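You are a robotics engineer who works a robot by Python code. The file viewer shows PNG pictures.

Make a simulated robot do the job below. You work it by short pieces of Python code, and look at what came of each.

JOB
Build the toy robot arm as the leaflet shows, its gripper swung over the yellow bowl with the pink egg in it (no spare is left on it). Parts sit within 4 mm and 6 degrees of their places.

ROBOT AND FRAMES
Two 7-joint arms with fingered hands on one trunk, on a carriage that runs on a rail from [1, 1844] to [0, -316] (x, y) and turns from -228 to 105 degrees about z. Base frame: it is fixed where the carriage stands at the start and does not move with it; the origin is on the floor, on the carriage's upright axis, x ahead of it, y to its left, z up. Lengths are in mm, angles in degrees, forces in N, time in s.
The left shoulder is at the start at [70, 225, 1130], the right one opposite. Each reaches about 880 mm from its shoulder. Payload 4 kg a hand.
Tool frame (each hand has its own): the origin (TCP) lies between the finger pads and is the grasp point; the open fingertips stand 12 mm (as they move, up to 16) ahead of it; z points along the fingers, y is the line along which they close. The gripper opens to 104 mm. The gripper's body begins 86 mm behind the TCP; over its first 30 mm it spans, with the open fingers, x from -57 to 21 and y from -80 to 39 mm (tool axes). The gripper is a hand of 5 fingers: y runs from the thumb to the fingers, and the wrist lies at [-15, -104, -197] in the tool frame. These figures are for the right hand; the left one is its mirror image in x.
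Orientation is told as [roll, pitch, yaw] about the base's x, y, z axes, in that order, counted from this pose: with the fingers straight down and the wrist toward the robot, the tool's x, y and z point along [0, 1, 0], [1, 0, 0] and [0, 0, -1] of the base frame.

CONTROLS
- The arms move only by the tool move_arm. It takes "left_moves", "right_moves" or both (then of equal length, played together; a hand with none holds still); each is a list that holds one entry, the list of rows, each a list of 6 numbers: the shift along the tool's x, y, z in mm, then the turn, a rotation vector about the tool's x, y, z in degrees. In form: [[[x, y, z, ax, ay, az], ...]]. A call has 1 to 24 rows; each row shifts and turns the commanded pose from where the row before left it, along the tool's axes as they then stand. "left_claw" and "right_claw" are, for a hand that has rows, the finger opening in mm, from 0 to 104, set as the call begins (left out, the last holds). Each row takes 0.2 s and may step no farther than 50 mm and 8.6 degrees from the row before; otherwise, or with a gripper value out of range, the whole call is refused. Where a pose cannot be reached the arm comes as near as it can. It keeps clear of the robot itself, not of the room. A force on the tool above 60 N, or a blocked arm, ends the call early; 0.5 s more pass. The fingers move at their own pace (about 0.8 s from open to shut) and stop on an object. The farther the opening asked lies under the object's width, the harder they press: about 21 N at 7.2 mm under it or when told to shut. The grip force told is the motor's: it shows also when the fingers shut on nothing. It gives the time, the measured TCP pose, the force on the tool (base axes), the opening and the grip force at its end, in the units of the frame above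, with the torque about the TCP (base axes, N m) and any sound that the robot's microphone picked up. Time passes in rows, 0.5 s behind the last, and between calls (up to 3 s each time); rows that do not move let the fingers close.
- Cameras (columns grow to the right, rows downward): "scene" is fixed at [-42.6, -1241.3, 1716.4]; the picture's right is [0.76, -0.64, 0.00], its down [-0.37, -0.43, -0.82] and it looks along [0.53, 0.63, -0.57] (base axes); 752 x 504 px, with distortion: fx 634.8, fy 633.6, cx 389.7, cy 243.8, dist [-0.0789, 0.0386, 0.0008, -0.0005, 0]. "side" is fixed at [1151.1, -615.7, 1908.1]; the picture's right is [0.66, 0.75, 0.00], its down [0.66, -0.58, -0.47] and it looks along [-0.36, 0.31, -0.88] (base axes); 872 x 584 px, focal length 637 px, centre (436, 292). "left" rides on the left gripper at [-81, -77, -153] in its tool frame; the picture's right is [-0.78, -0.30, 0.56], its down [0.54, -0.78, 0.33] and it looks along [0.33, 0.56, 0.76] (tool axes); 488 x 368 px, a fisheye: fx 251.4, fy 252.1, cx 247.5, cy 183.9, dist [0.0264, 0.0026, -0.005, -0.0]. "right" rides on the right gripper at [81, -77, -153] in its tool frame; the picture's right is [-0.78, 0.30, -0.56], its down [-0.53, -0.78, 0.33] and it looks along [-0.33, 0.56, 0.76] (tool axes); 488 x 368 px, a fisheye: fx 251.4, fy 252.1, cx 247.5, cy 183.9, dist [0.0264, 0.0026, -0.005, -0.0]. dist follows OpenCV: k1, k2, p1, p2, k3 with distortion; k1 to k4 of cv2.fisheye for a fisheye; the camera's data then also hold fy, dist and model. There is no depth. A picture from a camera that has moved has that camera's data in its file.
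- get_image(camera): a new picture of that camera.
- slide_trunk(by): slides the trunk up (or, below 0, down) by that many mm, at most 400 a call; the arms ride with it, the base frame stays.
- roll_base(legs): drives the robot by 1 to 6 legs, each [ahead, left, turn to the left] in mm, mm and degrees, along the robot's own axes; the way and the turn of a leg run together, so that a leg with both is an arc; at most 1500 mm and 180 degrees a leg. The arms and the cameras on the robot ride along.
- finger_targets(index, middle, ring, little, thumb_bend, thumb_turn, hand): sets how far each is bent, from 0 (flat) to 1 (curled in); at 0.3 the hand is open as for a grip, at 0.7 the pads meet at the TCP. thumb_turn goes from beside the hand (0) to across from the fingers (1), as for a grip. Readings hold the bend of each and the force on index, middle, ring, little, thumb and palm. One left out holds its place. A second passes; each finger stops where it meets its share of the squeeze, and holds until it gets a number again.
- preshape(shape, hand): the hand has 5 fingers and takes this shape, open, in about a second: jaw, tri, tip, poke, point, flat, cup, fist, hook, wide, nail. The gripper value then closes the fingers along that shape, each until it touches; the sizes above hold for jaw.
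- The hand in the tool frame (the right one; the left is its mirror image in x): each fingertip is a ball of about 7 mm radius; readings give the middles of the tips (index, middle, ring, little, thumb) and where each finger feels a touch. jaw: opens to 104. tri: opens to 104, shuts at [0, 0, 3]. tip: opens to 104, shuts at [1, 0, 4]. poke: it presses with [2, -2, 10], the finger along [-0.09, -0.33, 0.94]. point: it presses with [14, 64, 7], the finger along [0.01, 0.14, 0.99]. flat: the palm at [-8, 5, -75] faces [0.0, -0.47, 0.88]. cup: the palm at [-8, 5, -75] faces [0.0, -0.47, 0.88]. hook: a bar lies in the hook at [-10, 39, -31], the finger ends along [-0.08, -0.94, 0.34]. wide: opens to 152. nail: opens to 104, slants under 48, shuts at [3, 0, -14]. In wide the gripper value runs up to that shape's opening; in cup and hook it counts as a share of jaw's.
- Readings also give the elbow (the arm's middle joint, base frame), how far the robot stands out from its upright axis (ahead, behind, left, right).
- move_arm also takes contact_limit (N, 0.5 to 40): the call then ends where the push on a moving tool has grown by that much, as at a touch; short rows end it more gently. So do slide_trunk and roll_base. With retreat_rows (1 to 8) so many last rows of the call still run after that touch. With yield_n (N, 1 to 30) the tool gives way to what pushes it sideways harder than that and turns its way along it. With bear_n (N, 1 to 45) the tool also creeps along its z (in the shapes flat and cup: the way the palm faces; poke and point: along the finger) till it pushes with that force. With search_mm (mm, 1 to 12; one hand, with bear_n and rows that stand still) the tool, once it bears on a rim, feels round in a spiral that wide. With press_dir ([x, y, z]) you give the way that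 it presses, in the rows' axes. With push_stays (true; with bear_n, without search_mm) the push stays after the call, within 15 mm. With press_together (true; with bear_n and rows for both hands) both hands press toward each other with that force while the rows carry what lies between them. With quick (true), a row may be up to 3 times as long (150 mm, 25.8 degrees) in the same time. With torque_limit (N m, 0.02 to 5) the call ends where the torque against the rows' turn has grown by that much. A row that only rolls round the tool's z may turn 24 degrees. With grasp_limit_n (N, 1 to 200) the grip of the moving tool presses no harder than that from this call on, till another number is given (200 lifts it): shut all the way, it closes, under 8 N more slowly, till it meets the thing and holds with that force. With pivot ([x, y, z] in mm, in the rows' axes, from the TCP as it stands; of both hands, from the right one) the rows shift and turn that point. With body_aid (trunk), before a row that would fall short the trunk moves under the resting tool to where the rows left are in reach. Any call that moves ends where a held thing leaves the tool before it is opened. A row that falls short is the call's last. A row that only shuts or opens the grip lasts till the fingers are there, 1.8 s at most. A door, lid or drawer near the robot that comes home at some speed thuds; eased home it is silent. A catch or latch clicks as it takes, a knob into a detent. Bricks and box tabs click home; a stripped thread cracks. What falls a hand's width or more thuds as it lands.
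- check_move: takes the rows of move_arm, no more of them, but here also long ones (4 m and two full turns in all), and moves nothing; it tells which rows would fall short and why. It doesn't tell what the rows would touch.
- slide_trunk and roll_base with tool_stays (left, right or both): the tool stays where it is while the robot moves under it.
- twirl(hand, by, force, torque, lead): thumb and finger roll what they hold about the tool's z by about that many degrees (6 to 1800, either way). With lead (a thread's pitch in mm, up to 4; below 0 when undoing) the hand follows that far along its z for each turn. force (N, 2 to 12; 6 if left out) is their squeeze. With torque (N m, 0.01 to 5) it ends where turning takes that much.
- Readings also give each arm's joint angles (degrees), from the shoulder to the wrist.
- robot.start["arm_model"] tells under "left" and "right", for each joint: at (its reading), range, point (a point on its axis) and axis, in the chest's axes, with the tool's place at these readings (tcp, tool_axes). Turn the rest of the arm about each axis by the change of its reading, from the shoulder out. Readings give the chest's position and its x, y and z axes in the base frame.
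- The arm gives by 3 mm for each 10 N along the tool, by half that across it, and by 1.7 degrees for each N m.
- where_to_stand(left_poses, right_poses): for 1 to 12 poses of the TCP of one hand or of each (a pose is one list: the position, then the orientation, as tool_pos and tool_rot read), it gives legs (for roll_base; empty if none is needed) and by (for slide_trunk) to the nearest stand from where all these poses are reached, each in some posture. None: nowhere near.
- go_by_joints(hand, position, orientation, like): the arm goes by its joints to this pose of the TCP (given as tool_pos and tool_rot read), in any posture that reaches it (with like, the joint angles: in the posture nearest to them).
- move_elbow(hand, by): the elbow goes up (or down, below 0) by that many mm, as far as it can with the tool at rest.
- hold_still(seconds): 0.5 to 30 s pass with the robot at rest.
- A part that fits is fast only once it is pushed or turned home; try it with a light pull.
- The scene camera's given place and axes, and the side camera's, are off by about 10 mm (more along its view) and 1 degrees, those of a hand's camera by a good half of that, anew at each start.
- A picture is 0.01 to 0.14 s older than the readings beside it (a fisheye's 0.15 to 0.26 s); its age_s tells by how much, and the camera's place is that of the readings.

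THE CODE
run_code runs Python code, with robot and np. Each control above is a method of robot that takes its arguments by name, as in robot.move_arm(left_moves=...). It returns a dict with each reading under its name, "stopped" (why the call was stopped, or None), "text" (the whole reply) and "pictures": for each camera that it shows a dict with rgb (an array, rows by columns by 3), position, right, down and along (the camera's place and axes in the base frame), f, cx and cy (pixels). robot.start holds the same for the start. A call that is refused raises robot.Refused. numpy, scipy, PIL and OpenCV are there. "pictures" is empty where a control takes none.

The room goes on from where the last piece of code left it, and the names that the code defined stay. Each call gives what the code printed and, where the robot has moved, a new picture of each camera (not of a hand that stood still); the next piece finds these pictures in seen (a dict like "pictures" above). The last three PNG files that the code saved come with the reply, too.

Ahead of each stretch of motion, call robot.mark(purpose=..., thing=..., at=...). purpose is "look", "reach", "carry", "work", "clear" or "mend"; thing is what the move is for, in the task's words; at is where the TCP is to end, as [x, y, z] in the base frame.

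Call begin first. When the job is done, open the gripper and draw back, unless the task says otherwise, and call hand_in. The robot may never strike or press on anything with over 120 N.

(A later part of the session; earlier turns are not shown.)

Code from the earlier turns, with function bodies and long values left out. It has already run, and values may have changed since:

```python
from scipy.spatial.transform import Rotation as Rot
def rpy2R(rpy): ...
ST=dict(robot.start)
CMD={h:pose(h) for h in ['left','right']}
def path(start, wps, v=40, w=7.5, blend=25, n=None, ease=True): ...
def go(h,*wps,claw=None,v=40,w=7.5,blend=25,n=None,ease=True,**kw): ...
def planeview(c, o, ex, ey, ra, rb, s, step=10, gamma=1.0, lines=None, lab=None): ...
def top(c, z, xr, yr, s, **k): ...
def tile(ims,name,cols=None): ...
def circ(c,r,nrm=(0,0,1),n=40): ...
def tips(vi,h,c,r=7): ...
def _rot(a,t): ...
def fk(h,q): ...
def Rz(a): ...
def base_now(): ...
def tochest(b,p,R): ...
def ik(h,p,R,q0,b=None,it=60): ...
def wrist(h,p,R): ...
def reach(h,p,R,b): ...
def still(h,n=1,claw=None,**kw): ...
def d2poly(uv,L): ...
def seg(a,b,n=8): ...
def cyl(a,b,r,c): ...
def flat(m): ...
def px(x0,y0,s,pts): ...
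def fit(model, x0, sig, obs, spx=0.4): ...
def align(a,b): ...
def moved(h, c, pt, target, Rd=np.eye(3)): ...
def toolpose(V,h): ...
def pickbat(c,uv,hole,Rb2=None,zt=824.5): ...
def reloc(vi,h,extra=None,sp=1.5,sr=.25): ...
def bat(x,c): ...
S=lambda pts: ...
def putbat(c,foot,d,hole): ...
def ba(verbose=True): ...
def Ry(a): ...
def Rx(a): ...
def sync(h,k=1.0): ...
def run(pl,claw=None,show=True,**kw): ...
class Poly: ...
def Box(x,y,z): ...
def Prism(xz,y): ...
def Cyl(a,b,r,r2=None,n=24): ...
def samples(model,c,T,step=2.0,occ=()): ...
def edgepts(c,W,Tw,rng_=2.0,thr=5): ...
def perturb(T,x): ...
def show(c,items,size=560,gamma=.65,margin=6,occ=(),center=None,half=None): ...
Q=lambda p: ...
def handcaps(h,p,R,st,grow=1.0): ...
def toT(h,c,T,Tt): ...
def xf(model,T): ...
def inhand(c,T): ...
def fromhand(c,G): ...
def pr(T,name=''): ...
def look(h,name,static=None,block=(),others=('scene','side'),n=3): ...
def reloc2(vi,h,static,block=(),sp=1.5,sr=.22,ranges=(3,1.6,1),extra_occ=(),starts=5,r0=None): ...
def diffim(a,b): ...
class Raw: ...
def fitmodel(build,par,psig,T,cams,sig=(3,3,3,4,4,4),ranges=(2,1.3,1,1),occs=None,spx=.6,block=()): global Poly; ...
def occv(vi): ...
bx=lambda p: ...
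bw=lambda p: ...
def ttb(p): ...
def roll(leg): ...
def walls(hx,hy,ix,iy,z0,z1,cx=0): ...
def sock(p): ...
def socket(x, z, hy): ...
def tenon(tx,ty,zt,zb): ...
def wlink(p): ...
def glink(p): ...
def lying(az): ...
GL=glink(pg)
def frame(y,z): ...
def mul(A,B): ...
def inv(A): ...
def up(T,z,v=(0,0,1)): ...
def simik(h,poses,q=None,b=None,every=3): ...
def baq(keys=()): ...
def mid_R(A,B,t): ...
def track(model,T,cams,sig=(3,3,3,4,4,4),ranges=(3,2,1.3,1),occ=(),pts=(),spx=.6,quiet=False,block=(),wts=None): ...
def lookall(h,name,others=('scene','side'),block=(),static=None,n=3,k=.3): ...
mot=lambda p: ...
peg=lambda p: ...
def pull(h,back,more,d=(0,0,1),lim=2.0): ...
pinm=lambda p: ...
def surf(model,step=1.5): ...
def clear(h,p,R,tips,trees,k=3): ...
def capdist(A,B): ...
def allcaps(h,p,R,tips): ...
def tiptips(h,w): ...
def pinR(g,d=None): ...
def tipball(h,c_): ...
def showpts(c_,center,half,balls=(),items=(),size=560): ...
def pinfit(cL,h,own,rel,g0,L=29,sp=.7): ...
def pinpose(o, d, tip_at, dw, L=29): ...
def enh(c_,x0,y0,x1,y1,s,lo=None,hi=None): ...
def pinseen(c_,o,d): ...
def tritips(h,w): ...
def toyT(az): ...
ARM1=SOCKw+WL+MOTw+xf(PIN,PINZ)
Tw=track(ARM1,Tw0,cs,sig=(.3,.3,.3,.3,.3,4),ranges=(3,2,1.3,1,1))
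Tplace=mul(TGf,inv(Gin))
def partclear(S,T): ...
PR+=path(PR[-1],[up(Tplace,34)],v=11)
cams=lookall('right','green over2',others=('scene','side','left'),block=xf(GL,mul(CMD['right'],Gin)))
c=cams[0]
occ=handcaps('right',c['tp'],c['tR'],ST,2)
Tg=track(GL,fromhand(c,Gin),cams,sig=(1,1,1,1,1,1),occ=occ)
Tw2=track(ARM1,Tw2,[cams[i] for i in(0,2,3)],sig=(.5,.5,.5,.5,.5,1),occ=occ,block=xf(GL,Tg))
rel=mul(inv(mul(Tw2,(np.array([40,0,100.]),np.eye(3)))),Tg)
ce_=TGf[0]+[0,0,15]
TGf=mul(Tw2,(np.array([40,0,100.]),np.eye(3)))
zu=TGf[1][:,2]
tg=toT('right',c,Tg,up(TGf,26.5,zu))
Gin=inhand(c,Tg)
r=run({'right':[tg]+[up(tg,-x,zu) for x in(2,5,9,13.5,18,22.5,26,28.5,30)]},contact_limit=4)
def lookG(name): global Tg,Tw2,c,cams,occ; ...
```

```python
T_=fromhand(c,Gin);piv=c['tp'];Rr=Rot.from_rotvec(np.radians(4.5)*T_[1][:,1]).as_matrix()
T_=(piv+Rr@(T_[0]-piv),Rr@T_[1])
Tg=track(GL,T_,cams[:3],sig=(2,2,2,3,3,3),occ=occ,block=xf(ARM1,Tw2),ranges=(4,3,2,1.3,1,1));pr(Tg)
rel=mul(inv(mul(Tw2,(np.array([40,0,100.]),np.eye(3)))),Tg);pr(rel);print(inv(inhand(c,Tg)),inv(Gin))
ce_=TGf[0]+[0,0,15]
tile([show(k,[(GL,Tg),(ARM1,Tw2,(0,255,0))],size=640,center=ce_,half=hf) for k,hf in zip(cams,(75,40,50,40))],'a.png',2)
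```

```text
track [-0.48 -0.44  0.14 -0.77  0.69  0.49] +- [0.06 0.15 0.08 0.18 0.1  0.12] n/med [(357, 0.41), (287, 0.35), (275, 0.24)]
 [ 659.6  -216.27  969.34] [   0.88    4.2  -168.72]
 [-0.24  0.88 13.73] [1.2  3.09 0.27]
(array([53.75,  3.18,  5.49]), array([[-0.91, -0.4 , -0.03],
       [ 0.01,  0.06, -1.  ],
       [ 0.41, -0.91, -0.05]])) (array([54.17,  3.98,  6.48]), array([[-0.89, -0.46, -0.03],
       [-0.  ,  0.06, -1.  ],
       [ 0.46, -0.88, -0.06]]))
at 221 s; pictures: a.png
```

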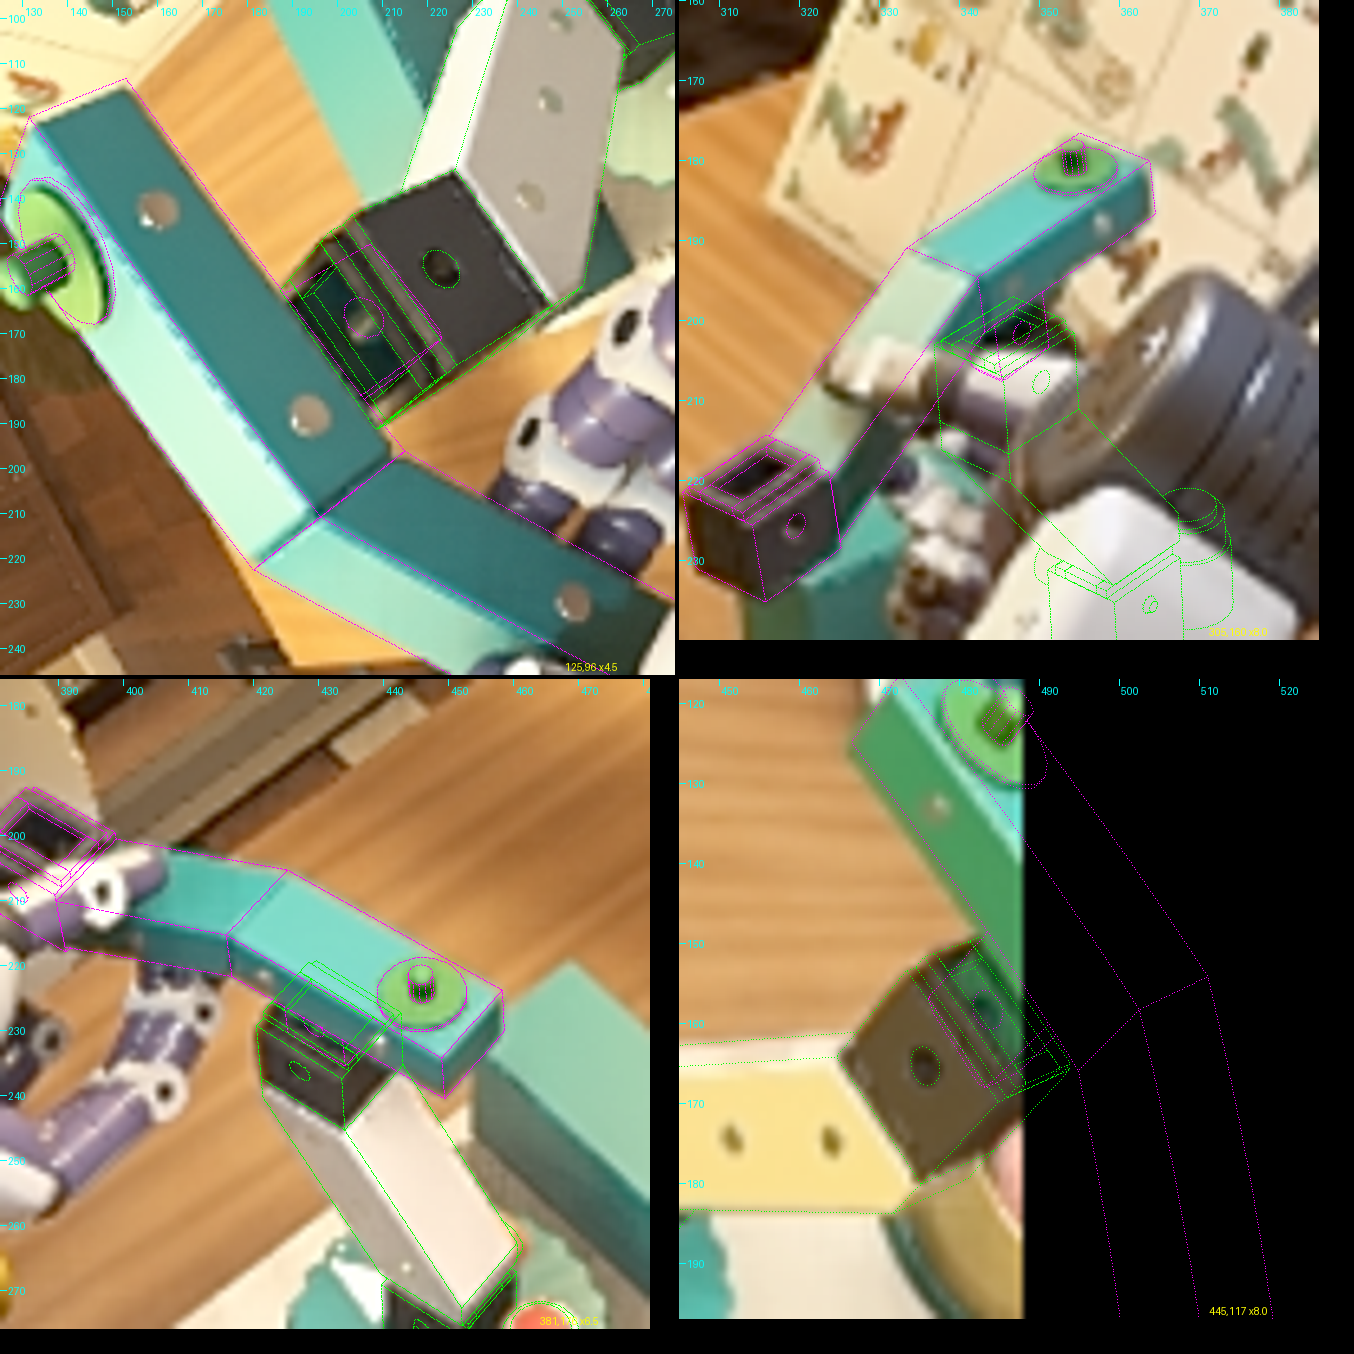

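```python
robot.mark(purpose='mend',thing='straighten the green link in its socket',at=[float(x) for x in (CMD['right'][0]+[0,0,-10]).round()])
TGf=mul(Tw2,(np.array([40,0,100.]),np.eye(3)));zu=TGf[1][:,2]
# where the link would hang unloaded in the hand, and the move that squares it on the socket's axis
Tfree=fromhand(c,Gin);pr(mul(inv(TGf),Tfree))
tg=toT('right',c,Tfree,mul(TGf,(np.array([0,0,13.7]),Ry(-1.0))))
print(tg[0]-CMD['right'][0],np.degrees(Rot.from_matrix(tg[1]@CMD['right'][1].T).as_rotvec()))
r=run({'right':path(CMD['right'],[tg],n=3)+[tg]*2});print(r['right_mean force'])
lookG('green in2')
```

```text
[-0.41  0.58  9.31] [ 0.58 -0.58 -0.31]
[-0.46  0.11  4.73] [0.49 0.52 0.32]
t 222.0 right [606.3, -229.3, 977.0] [84.5, 62.2, 4.3] F [2.7, 0.6, -1.1] M [-0.01, 0.04, 0.05] w 13.3 gf 21.3 ff [11.1, 9.7, 0.0, 0.1, 18.4, 0.0]
[2.23, 0.35, -1.26]
reloc2 [ 0.8   0.69 -0.55 -0.57 -0.07  0.09] n 848 scores [277, 277, 277, 276, 268]
reloc2 [ 0.09  0.46 -1.91  0.09  0.03  0.01] n 510 scores [273, 272, 272, 272, 272]
seen-cmd [3.31 0.89 0.35]
track [-0.02  0.16  1.36 -0.07 -1.11  0.44] +- [0.06 0.14 0.08 0.17 0.09 0.11] n/med [(361, 0.37), (283, 0.34), (285, 0.28)]
 [ 659.3  -215.33  971.4 ] [   0.15    1.15 -168.84]
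track [ 0.   -0.04 -0.   -0.04 -0.04 -0.06] +- [0.06 0.09 0.08 0.09 0.05 0.14] n/med [(488, 0.31), (373, 0.37), (319, 0.28)]
 [ 700.49 -206.77  856.41] [  -0.28    1.15 -169.02]
 [-0.24 -0.01 15.81] [0.43 0.01 0.18]
at 222 s; pictures: scene, right, side, a.png
```

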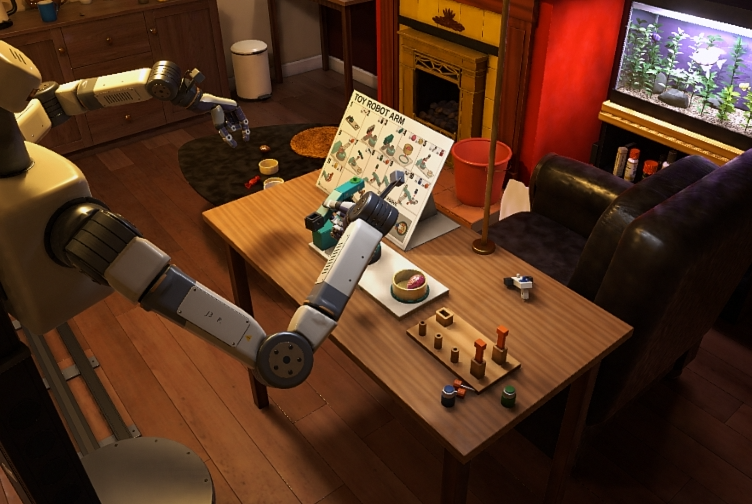

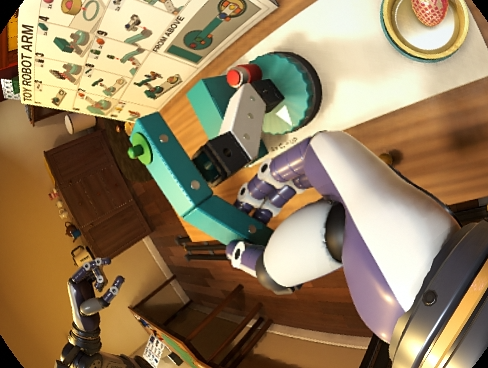

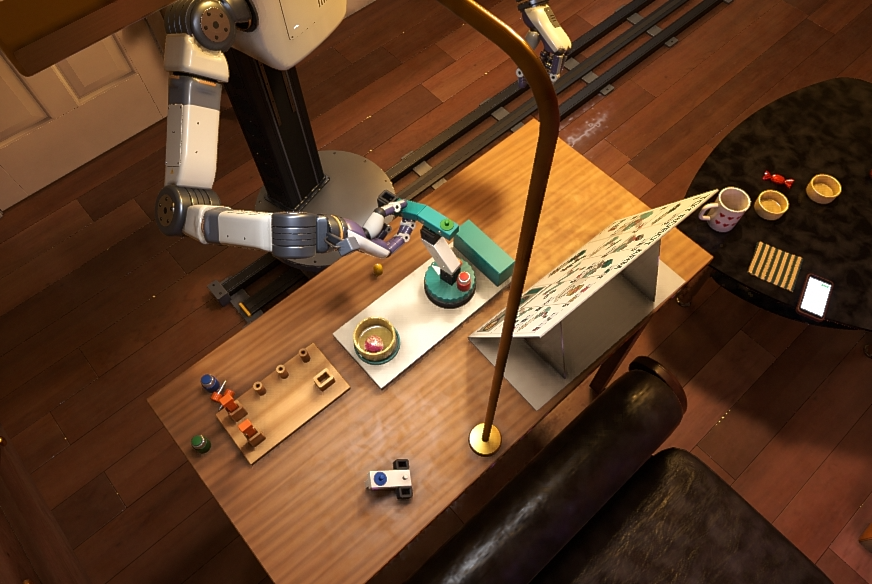

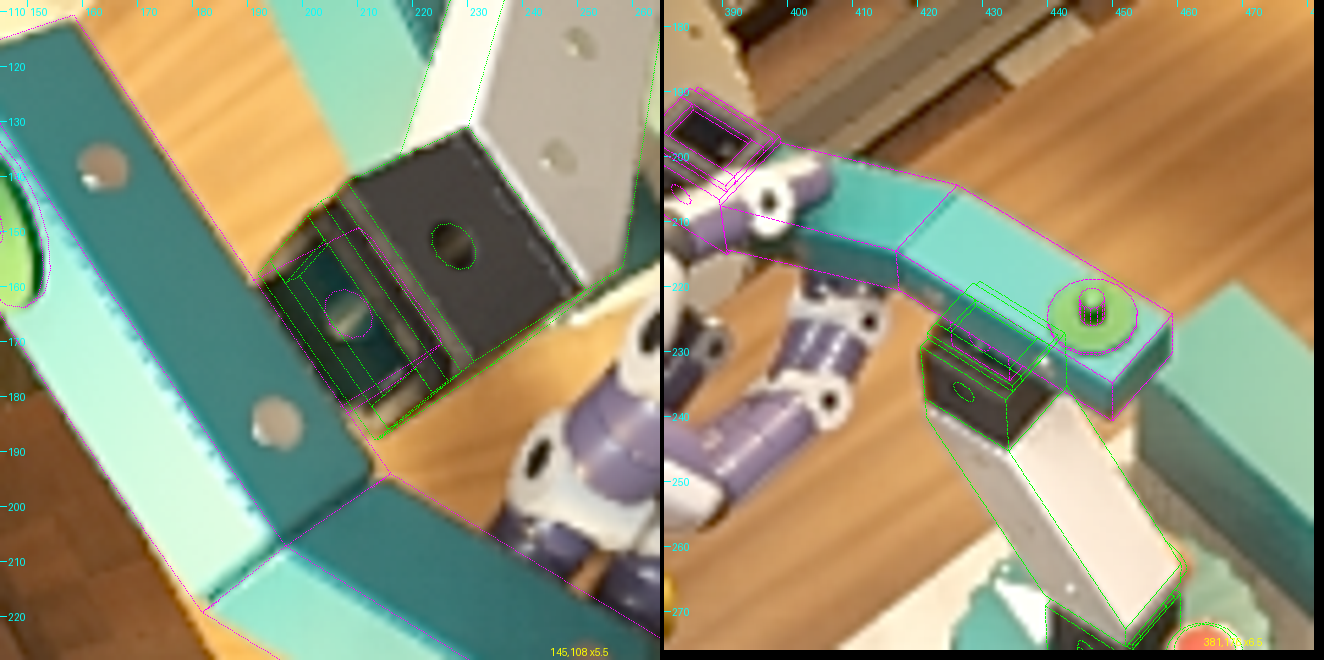

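```python
p,R=CMD['right'];t0=(p+np.array([1.9,.3,-1.0]),R)
r=run({'right':[t0]*3});print(r['right_mean force'])
f=np.array(r['right_mean force'])
if np.hypot(f[0],f[1])<1.2:
    robot.mark(purpose='work',thing='slide the green link into the white link',at=[float(x) for x in (t0[0]-15*zu).round()])
    t0=(t0[0]+np.r_[f[:2]*.6,0],R)
    r=run({'right':[up(t0,-x,zu) for x in(2,5,8,11,14,16.5,18)]},contact_limit=3)
    print(r['stopped'],r.get('heard'),(CMD['right'][0]-t0[0])@zu)
lookG('green in3')
```

```text
t 222.8 right [606.7, -230.0, 976.2] [84.6, 62.2, 4.4] F [0.2, -0.1, -0.3] M [-0.02, -0.01, 0.02] w 13.3 gf 21.0 ff [10.1, 9.6, 0.0, 0.0, 19.1, 0.0]
[1.11, 0.14, -0.23]
STOPPED: stopped in row 6 (right hand): the force on the tool changed by as much as was asked; the commanded pose now lies on the row's line, as far along as the tool got
t 224.5 right [606.1, -229.8, 966.4] [84.6, 62.2, 4.4] F [-0.6, -0.1, 0.2] M [-0.02, 0.0, 0.01] w 13.2 gf 20.8 ff [10.1, 9.2, 0.1, 0.0, 19.6, 0.1]
stopped in row 6 (right hand): the force on the tool changed by as much as was asked; the commanded pose now lies on the row's line, as far along as the tool got None -8.688713176591499
reloc2 [ 1.7  -0.06 -1.33 -0.25 -0.3   0.15] n 854 scores [287, 286, 286, 286, 168]
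reloc2 [ 0.6   0.48 -1.94  0.17 -0.07  0.06] n 501 scores [265, 265, 264, 264, 263]
seen-cmd [ 1.71  0.18 -1.99]
track [ 0.12  2.15  2.11  0.16 -1.31  1.02] +- [0.07 0.15 0.08 0.17 0.1  0.12] n/med [(329, 0.29), (290, 0.29), (279, 0.3)]
 [ 660.56 -213.44  960.4 ] [  -0.35    1.67 -168.16]
track [-0.06 -0.03 -0.41 -0.16  0.2  -0.27] +- [0.06 0.09 0.08 0.09 0.05 0.14] n/med [(482, 0.29), (355, 0.31), (319, 0.3)]
 [ 700.43 -206.79  855.99] [  -0.16    0.92 -169.28]
 [-1.27 -1.17  5.04] [-0.21  0.75  1.12]
at 225 s; pictures: scene, right, side, a.png
```

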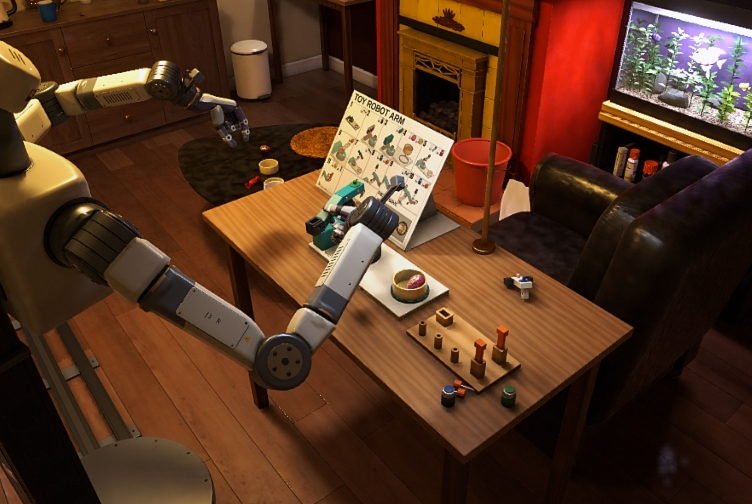

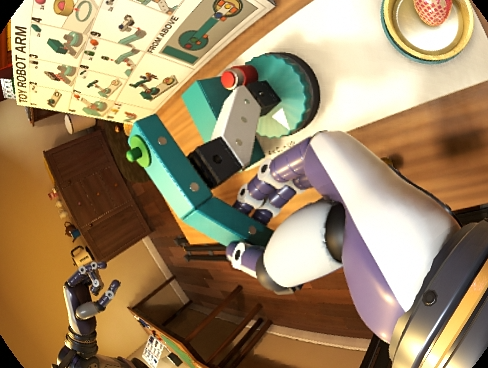

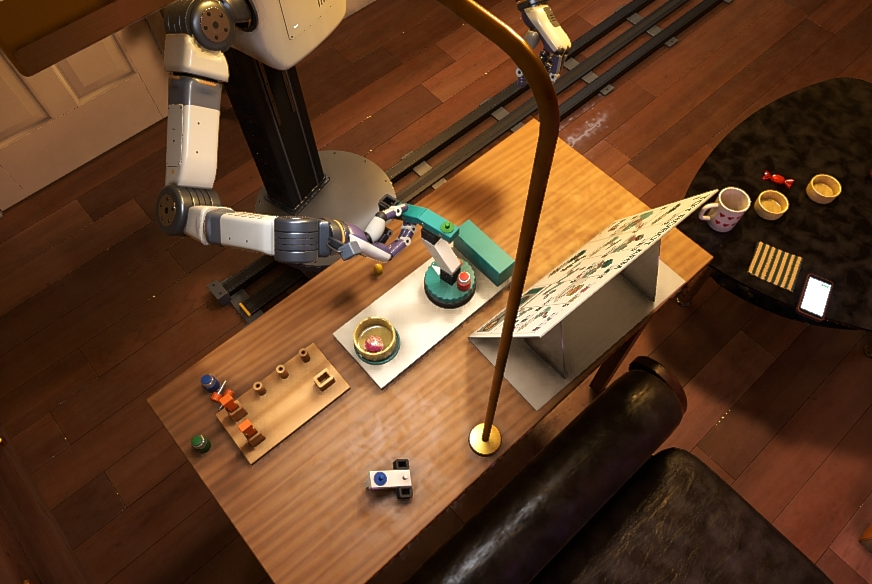

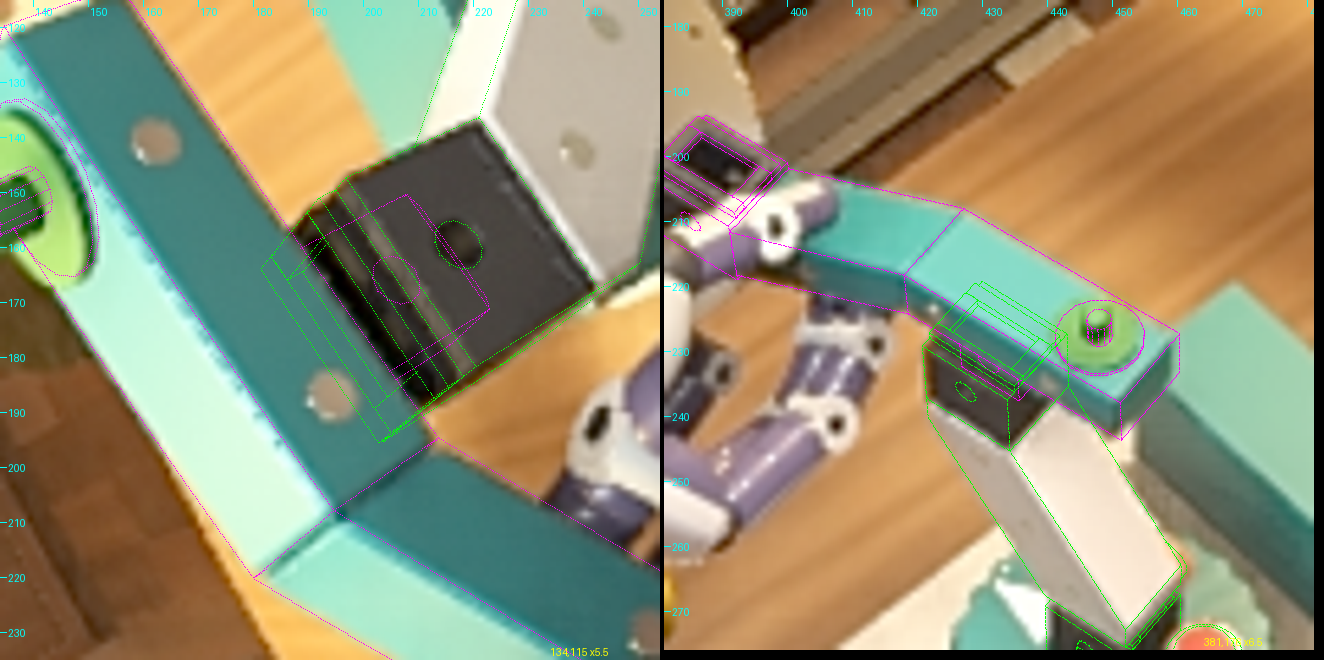

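```python
p,R=CMD['right'];Rd=Rot.from_rotvec(np.radians(-1.5)*TGf[1][:,1]).as_matrix();piv=Tg[0]
t0=(piv+Rd@(p-piv)+np.array([-.4,-.3,-1.5]),Rd@R)
r=run({'right':[t0]+[up(t0,-x,zu) for x in(1.5,3,4.5,6,7,7)]},contact_limit=5)
print(r['stopped'],r.get('heard'),(CMD['right'][0]-t0[0])@zu,r.get('right_mean force'),r.get('right_touch'))
lookG('green in4')
```

```text
STOPPED: stopped in row 7 (right hand): the force on the tool changed by as much as was asked; the commanded pose now lies on the row's line, as far along as the tool got
t 226.5 right [607.2, -229.6, 962.4] [84.8, 63.3, 4.4] F [-0.8, -0.2, 2.4] M [0.06, -0.06, 0.04] w 12.9 gf 20.9 ff [9.0, 8.9, 0.0, 0.1, 20.6, 0.0]
stopped in row 7 (right hand): the force on the tool changed by as much as was asked; the commanded pose now lies on the row's line, as far along as the tool got None -4.003599826214172 None [[8.1, 6.8, 2.8], [-9.6, 8.4, 4.2], None, None, [-1.5, -10.9, 3.2]]
reloc2 [ 0.74 -0.09 -0.86 -0.45 -0.05  0.16] n 829 scores [267, 267, 267, 266, 266]
reloc2 [ 1.28  0.42 -2.57  0.12  0.04  0.06] n 483 scores [266, 266, 266, 266, 265]
seen-cmd [ 2.1   0.06 -0.96]
track [-0.71  0.61 -1.69 -4.06 -0.    0.42] +- [0.11 0.24 0.13 0.38 0.15 0.16] n/med [(148, 0.51), (232, 0.4), (251, 0.41)]
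 [ 659.79 -215.39  952.25] [   3.52   -1.85 -168.88]
track [ 0.    0.04  0.18  0.21 -0.04  0.01] +- [0.06 0.09 0.08 0.1  0.05 0.14] n/med [(442, 0.29), (330, 0.36), (297, 0.28)]
 [ 700.44 -206.75  856.17] [  -0.35    1.   -169.27]
 [-0.13  0.32 -3.21] [ 3.87 -2.84  0.37]
at 227 s; pictures: scene, right, side, a.png
```

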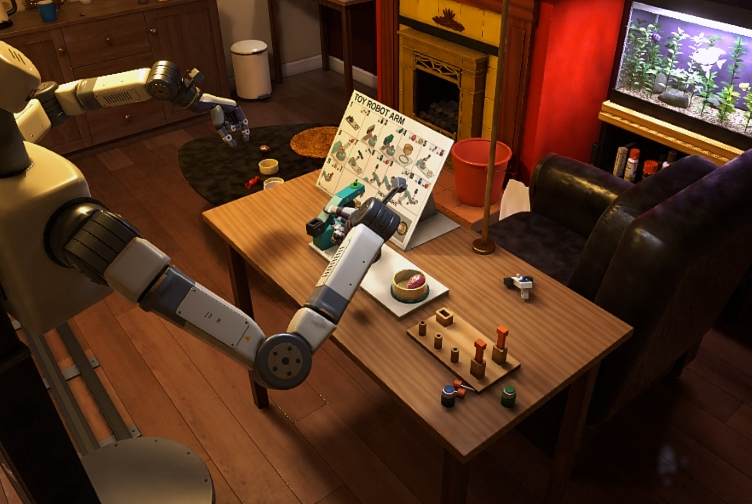

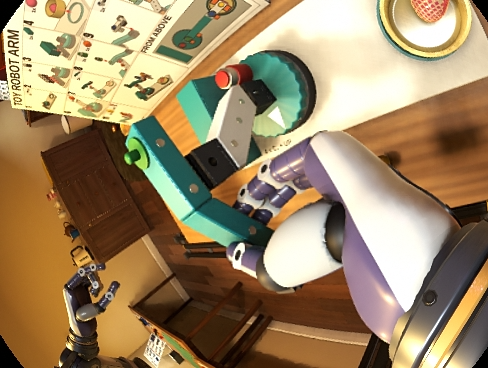

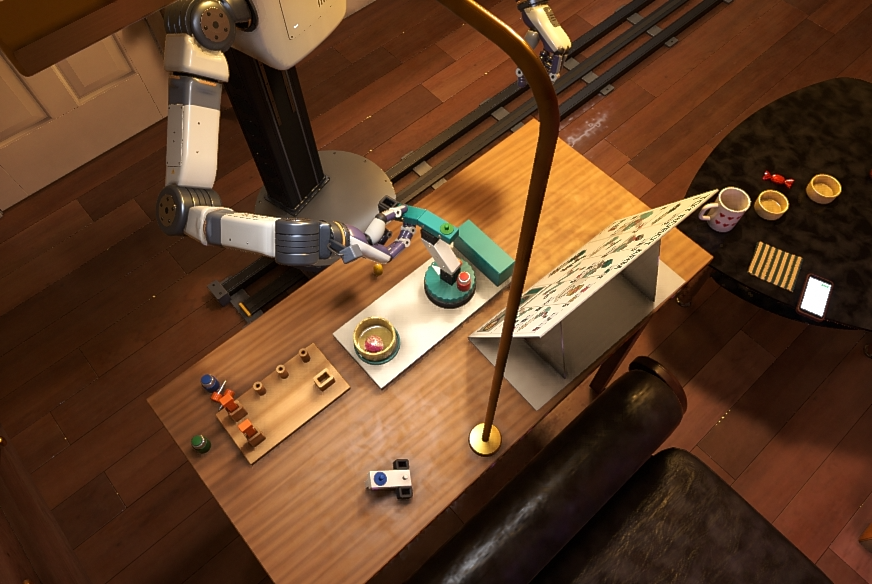

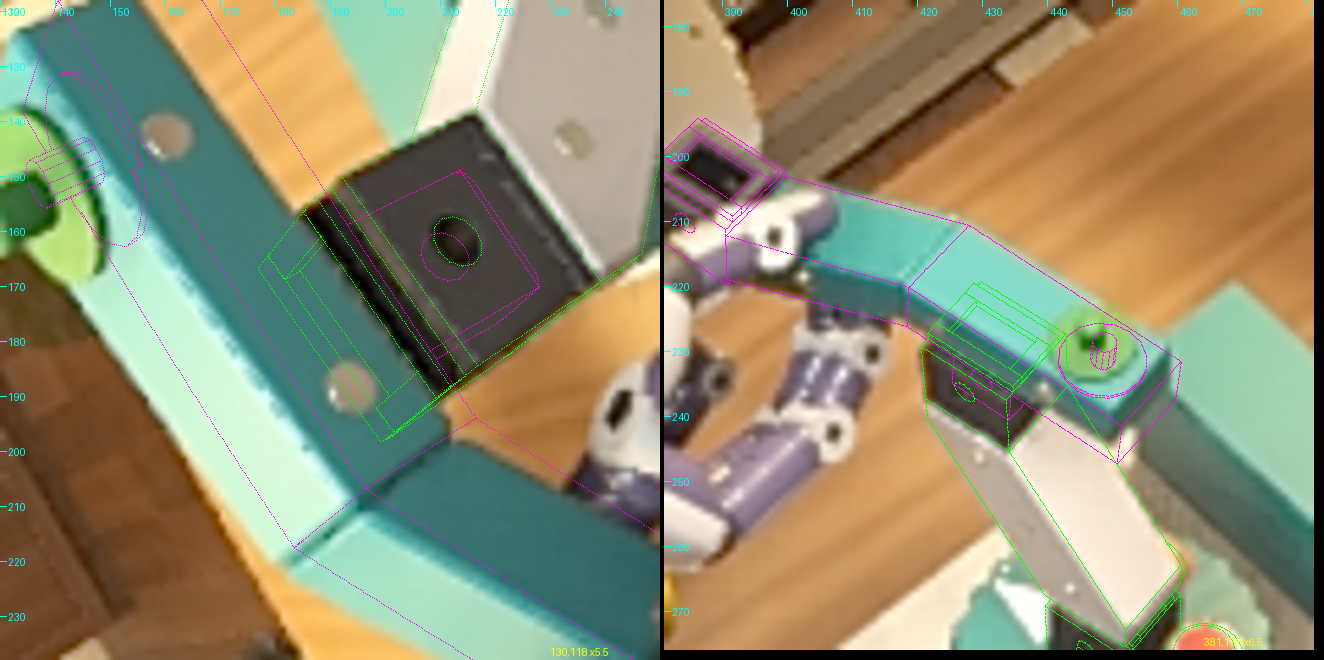

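```python
TGf=mul(Tw2,(np.array([40,0,100.]),np.eye(3)))
def fitG(z0=4,pit=1):
    global Tg
    Tg=track(GL,mul(TGf,(np.array([0,0,z0]),Ry(pit))),cams[:3],sig=(1.5,1.5,3,2,2,2),occ=occ,block=xf(ARM1,Tw2),ranges=(3,2,1.3,1,1))
    rel=mul(inv(TGf),Tg);pr(rel);return rel
fitG()
hs=TGf[0]+TGf[1][:,1]*13.5;hs2=TGf[0]-TGf[1][:,1]*13.5
tile([show(c,[(GL,Tg),(ARM1,Tw2,(0,255,0))],size=640,center=ce_,half=70),show(enh(c,0,0,5,5,1,5,110),[],size=640,center=hs,half=20,gamma=1),show(cams[3],[(GL,Tg),(ARM1,Tw2,(0,255,0))],size=640,center=ce_,half=35),show(enh(cams[3],0,0,5,5,1,5,130),[],size=640,center=hs2,half=16,gamma=1)],'a.png',2)
```

```text
track [ 0.41  0.05 -1.58  0.17 -0.27  0.74] +- [0.06 0.14 0.08 0.18 0.09 0.11] n/med [(355, 0.33), (288, 0.31), (284, 0.24)]
 [-0.39  0.04  2.41] [-0.13  1.29  0.74]
at 227 s; pictures: a.png
```

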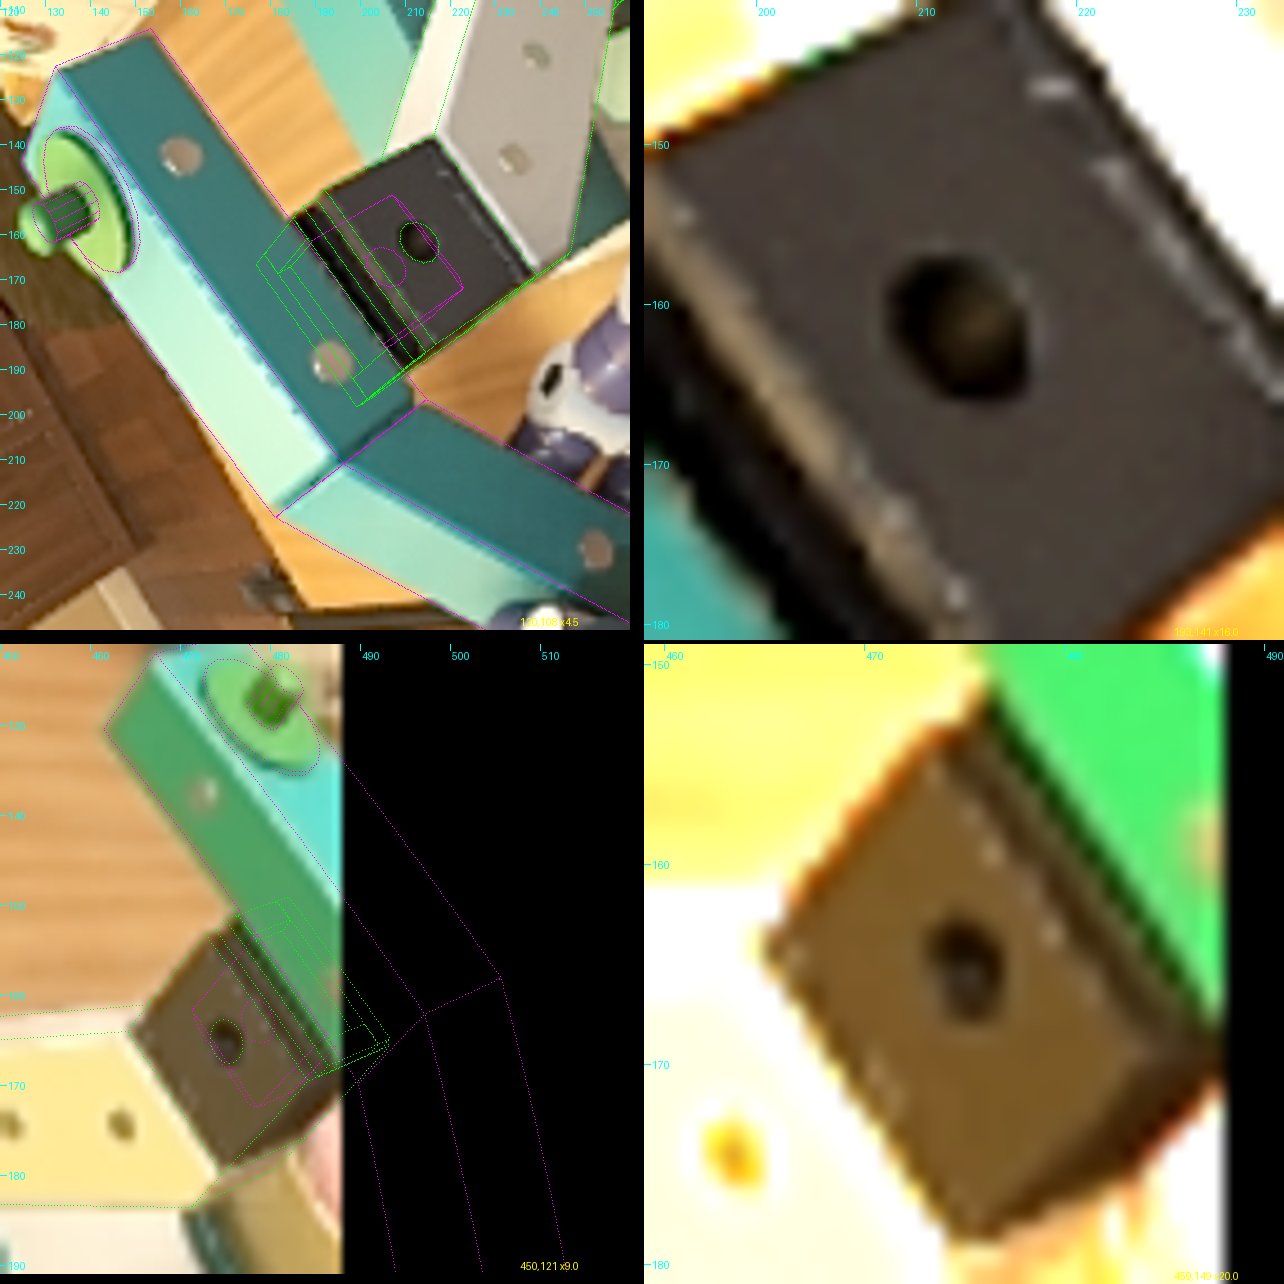

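```python
p,R=CMD['right']
L=[(p+np.array([-.2,0,z]),Rot.from_rotvec(np.radians(a)*TGf[1][:,1]).as_matrix()@R) for a,z in((-1,.5),(-2,1),(-3,1),(-3.5,0),(-3.5,-.8),(-3.5,-.8),(-3.5,-.8))]
r=run({'right':L});print(r.get('heard'),r.get('right_mean force'),r.get('right_touch'))
def lookG(name,z0=1,pit=0):
    global cams,c,Tg,Tw2,occ,TGf
    cams=lookall('right',name,others=('scene','side','left'),block=xf(GL,Tg));c=cams[0]
    occ=handcaps('right',c['tp'],c['tR'],ST,2)
    Tw2=track(ARM1,Tw2,[cams[i] for i in(0,2,3)],sig=(.5,.5,.5,.5,.5,1),occ=occ,block=xf(GL,Tg));pr(Tw2)
    TGf=mul(Tw2,(np.array([40,0,100.]),np.eye(3)));fitG(z0,pit)
    tile([show(k,[(GL,Tg),(ARM1,Tw2,(0,255,0))],size=640,center=ce_,half=hf) for k,hf in zip([cams[0],cams[2]],(70,50))],'a.png',2)
lookG('green in5')
```

```text
t 228.0 right [605.7, -230.5, 961.3] [83.7, 66.7, 3.6] F [1.8, 0.3, 0.9] M [0.04, -0.09, 0.02] w 12.8 gf 21.2 ff [8.7, 10.7, 0.1, 0.0, 19.1, 0.0]
None [2.24, 0.75, 0.87] [[7.9, 7.9, 2.1], [-9.4, 7.7, 5.1], None, None, [-0.8, -11.1, 3.0]]
reloc2 [ 1.87  0.98 -0.36 -0.37 -0.    0.11] n 881 scores [300, 300, 298, 298, 261]
reloc2 [ 0.46  0.99 -1.07  0.09  0.06  0.05] n 486 scores [278, 278, 278, 277, 277]
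seen-cmd [ 2.02  0.49 -0.9 ]
track [ 0.15 -0.09 -0.04 -0.26 -0.11  0.26] +- [0.06 0.09 0.07 0.09 0.05 0.14] n/med [(461, 0.24), (342, 0.34), (321, 0.27)]
 [ 700.58 -206.84  856.14] [  -0.08    1.06 -169.01]
track [ 0.2   0.36 -0.68  0.57  0.16  0.34] +- [0.06 0.14 0.07 0.18 0.09 0.11] n/med [(344, 0.31), (284, 0.29), (291, 0.25)]
 [-0.25 -0.31  0.31] [-0.6  -0.05  0.33]
at 228 s; pictures: scene, right, side, a.png
```

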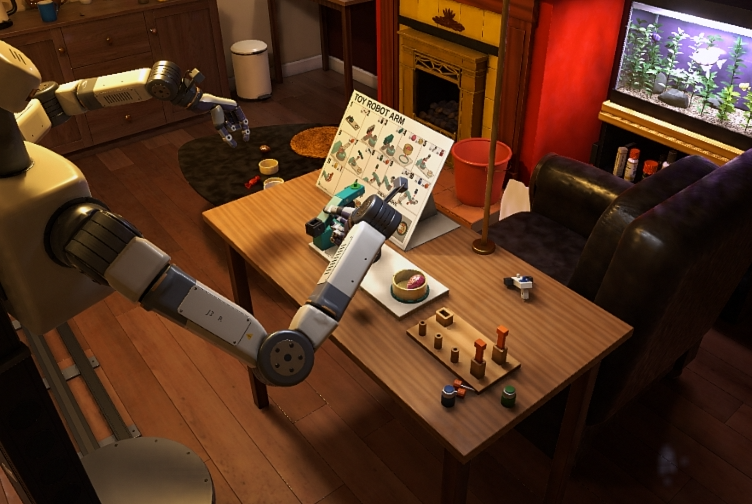

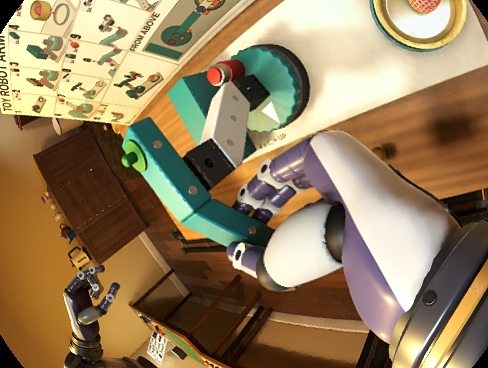

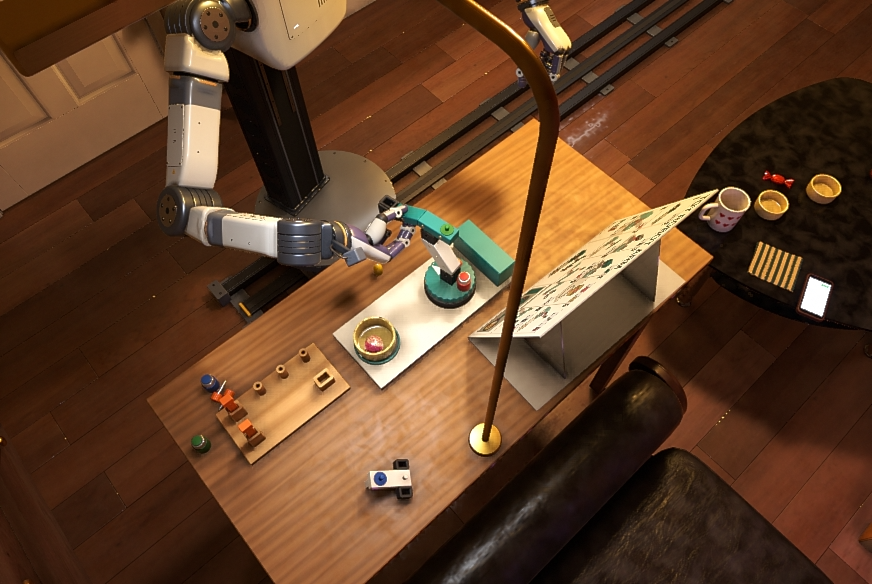

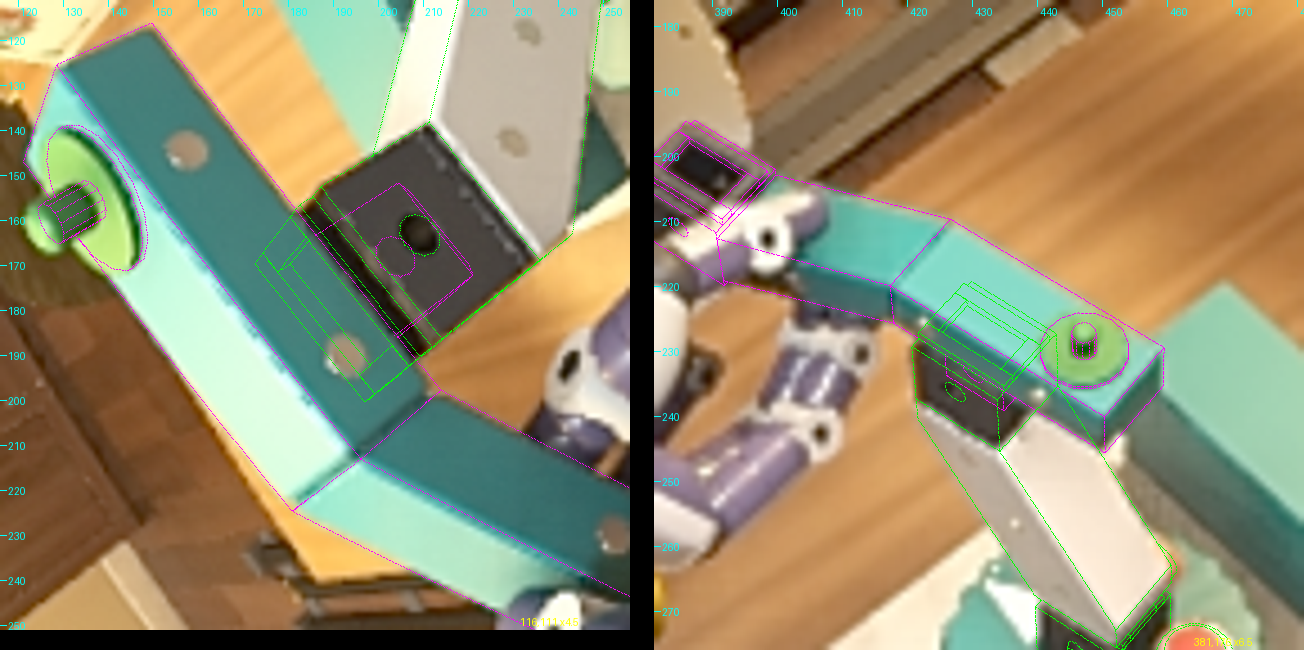

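```python
print(ST['right_joint angles'])
GM=np.array([640.1,-750.8,798.5]);Rm=rpy2R([0,0,-20])
p,R=CMD['right']
wr=[(p-R[:,2]*55,R),((625,-480,965),mid_R(R,Rm,.55)),(GM+[0,20,125],Rm),(GM+[0,0,60],Rm)]
PR=path(CMD['right'],wr,v=42,blend=30)
q=simik('right',PR+[(GM,Rm)])
for yaw in (0,18,30):
    print(yaw,ik('right',np.array([575,-660,787.]),rpy2R([0,0,yaw]),q))
```

```text
[26.4, 47.4, -3.0, 93.6, 95.7, -85.9, 98.2]
[ 610. -255.  963.] [ 27.  51.  -4.  91. 100. -86.  95.] e 0 elbow [ 300. -530.  943.] wrist [ 589. -455. 1062.]
[ 618. -349.  964.] [ 34.  66. -15.  83. 103. -88.  78.] e 0 elbow [ 296. -577. 1018.] wrist [ 598. -520. 1107.]
[ 623. -434.  965.] [ 45.  75. -28.  80.  96. -88.  61.] e 0 elbow [ 285. -598. 1070.] wrist [ 592. -554. 1151.]
[ 628. -536.  956.] [ 47.  82. -33.  77.  87. -82.  43.] e 0 elbow [ 261. -613. 1098.] wrist [ 575. -599. 1164.]
[ 636. -659.  935.] [ 41.  88. -36.  71.  83. -66.  23.] e 0 elbow [ 235. -625. 1120.] wrist [ 552. -666. 1143.]
[ 640. -746.  874.] [ 34.  88. -42.  60.  88. -46.   7.] e 0 elbow [ 235. -625. 1113.] wrist [ 537. -724. 1072.]
[ 640. -751.  798.] [ 30.  82. -44.  54.  91. -37.   4.] e 0 elbow [ 249. -617. 1081.] wrist [ 537. -729.  996.]
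0 (array([ 17.67,  98.92, -55.69,  81.15, 117.4 , -18.22, -14.19]), np.float64(0.14674169264933817), array([[ 106.62, -235.2 , 1125.8 ],
       [ 124.17, -302.97, 1125.8 ],
       [ 144.76, -401.69, 1140.89],
       [ 208.71, -630.7 , 1163.98],
       [ 293.51, -657.92, 1109.71],
       [ 470.59, -674.78,  984.34],
       [ 503.68, -674.82,  940.43]]))
18 (array([ 60.33,  94.55, -90.39,  72.4 , 134.17, -33.04, -51.15]), np.float64(0.19951867965361716), array([[ 106.62, -235.2 , 1125.8 ],
       [ 124.17, -302.97, 1125.8 ],
       [ 142.83, -403.13, 1129.81],
       [ 203.54, -634.18, 1129.21],
       [ 290.93, -670.51, 1085.41],
       [ 480.37, -706.3 ,  984.45],
       [ 511.83, -696.13,  940.51]]))
30 (array([ 56.34,  91.69, -85.95,  65.28, 143.05, -42.84, -69.32]), np.float64(0.35212905032947667), array([[ 106.62, -235.2 , 1125.8 ],
       [ 124.17, -302.97, 1125.8 ],
       [ 147.27, -402.27, 1127.48],
       [ 218.23, -630.3 , 1121.54],
       [ 303.86, -673.61, 1080.69],
       [ 492.27, -724.87,  984.58],
       [ 520.88, -708.4 ,  940.62]]))
at 228 s; pictures: none, as the robot has not moved
```

```python
Rl=Tw2[1];dpin=Rl[:,1]*[1,1,0];dpin/=np.linalg.norm(dpin)
TWRf=mul(TGf,(np.array([100,0,-4.]),np.eye(3)));print(TGf[0],TWRf[0])
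qR=np.array([50,45,-40,100,50,-70,45.]);qL=np.array([75,20,-70,100,45,-75,90.])
tests=[('right','gm pick',GM,rpy2R([0,0,-10])),('right','gm place',np.array([694,-208,1010.]),rpy2R([0,0,45])),('right','pin',np.array([575,-660,787.]),rpy2R([0,0,20])),
('right','bm place',np.array([562,-233,1010.]),rpy2R([0,0,50])),('right','lamp',np.array([570,-286,792.]),rpy2R([0,0,30])),('right','F2',np.array([700,-669,868.]),rpy2R([0,0,0])),
('right','wristplace',np.array([545,-236,980.]),rpy2R([0,0,101])),
('left','pin2',TGf[0]-dpin*22,pinR(45,dpin)),('left','pin3',TWRf[0]-dpin*22,pinR(45,dpin)),('left','ho',np.array([540,-400,1020.]),pinR(45,dpin))]
for hd in(0,14.5,25):
    print('heading',hd)
    for h,nm,p,R in tests:
        q,e,pts=ik(h,p,R,qR if h=='right' else qL,(-316,hd,1128),it=200);print('  ',nm,q.round(),'e',round(e,1),'reach',round(reach(h,p,R,(-316,hd,1128))),'elbow',pts[3].round())
```

```text
[ 659.53 -214.96  955.38] [ 561.46 -234.01  949.53]
heading 0
   gm pick [ 43.  55. -41.  82.  47. -60.  29.] e 0.0 reach 526 elbow [ 221. -812.  987.]
   gm place [ 85.  -4. -58.  48.  63. -73.   1.] e 0.1 reach 619 elbow [ 408. -500. 1108.]
   pin [ 36.  61. -42.  97.  62. -53.   7.] e 0.0 reach 468 elbow [ 185. -831.  992.]
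   bm place [ 77.  11. -59.  90.  62. -83.  20.] e 0.0 reach 495 elbow [ 401. -588. 1062.]
   lamp [ 52.  18. -65.  94.  33. -71.  35.] e 0.0 reach 479 elbow [ 335. -628.  933.]
   F2 [ 58.  44. -46.  75.  50. -67.  20.] e 0.0 reach 549 elbow [ 292. -768. 1005.]
   wristplace [ 77.   9. -60.  74.  94. -84. -40.] e 0.1 reach 552 elbow [ 402. -577. 1063.]
   pin2 [ 62.  47. -58. 100.  58. -49.  77.] e 0.0 reach 457 elbow [ 291.  145. 1021.]
   pin3 [ 56.  55. -58. 121.  46. -53.  93.] e 0.0 reach 360 elbow [ 250.  176. 1018.]
   ho [ 70.  23. -65. 116.  36. -77. 110.] e 0.0 reach 385 elbow [ 375.   22. 1028.]
heading 14.5
   gm pick [ 16.  83. -32.  92.  57. -44.  43.] e 0.0 reach 490 elbow [ 238. -834. 1083.]
   gm place [ 79.  19. -54.  71.  60. -80.  12.] e 0.0 reach 560 elbow [ 460. -530. 1075.]
   pin [ 10.  91. -37. 106.  69. -29.  21.] e 0.0 reach 432 elbow [ 226. -841. 1125.]
   bm place [ 73.  31. -54. 105.  63. -87.  27.] e 0.0 reach 436 elbow [ 446. -598. 1054.]
   lamp [ 45.  36. -57. 108.  32. -74.  43.] e 0.0 reach 423 elbow [ 373. -646.  935.]
   F2 [ 39.  69. -34.  88.  58. -63.  27.] e 0.0 reach 505 elbow [ 296. -795. 1036.]
   wristplace [ 72.  30. -54.  91.  93. -84. -31.] e 0.0 reach 493 elbow [ 445. -594. 1044.]
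   pin2 [ 67.  24. -63.  85.  60. -49.  67.] e 0.0 reach 515 elbow [ 267.  112. 1013.]
   pin3 [ 61.  33. -63. 109.  49. -55.  83.] e 0.0 reach 418 elbow [224. 149. 994.]
   ho [ 73.   5. -69. 103.  38. -71. 103.] e 0.0 reach 442 elbow [ 324.   14. 1033.]
heading 25
   gm pick [  8. 106. -52.  95.  57. -19.  68.] e 0.0 reach 475 elbow [ 299. -790. 1209.]
   gm place [ 74.  36. -50.  84.  61. -83.  17.] e 0.0 reach 518 elbow [ 489. -541. 1063.]
   pin [ 14. 109. -61. 109.  52.  -7.  52.] e 0.2 reach 417 elbow [ 284. -792. 1223.]
   bm place [ 69.  46. -49. 114.  65. -88.  32.] e 0.0 reach 395 elbow [ 472. -602. 1053.]
   lamp [ 37.  51. -51. 116.  33. -73.  49.] e 0.0 reach 383 elbow [ 399. -658.  955.]
   F2 [ 15.  97. -33.  93.  73. -40.  38.] e 0.0 reach 483 elbow [ 310. -794. 1160.]
   wristplace [ 65.  45. -47. 101.  94. -84. -27.] e 0.1 reach 451 elbow [ 467. -601. 1037.]
   pin2 [ 70.   8. -66.  72.  65. -47.  58.] e 0.0 reach 558 elbow [ 247.   82. 1021.]
   pin3 [ 64.  19. -67.  99.  52. -53.  76.] e 0.0 reach 461 elbow [201. 127. 993.]
   ho [ 74.  -6. -72.  94.  41. -65.  98.] e 0.0 reach 481 elbow [ 287.    5. 1044.]
at 228 s; pictures: none, as the robot has not moved
```

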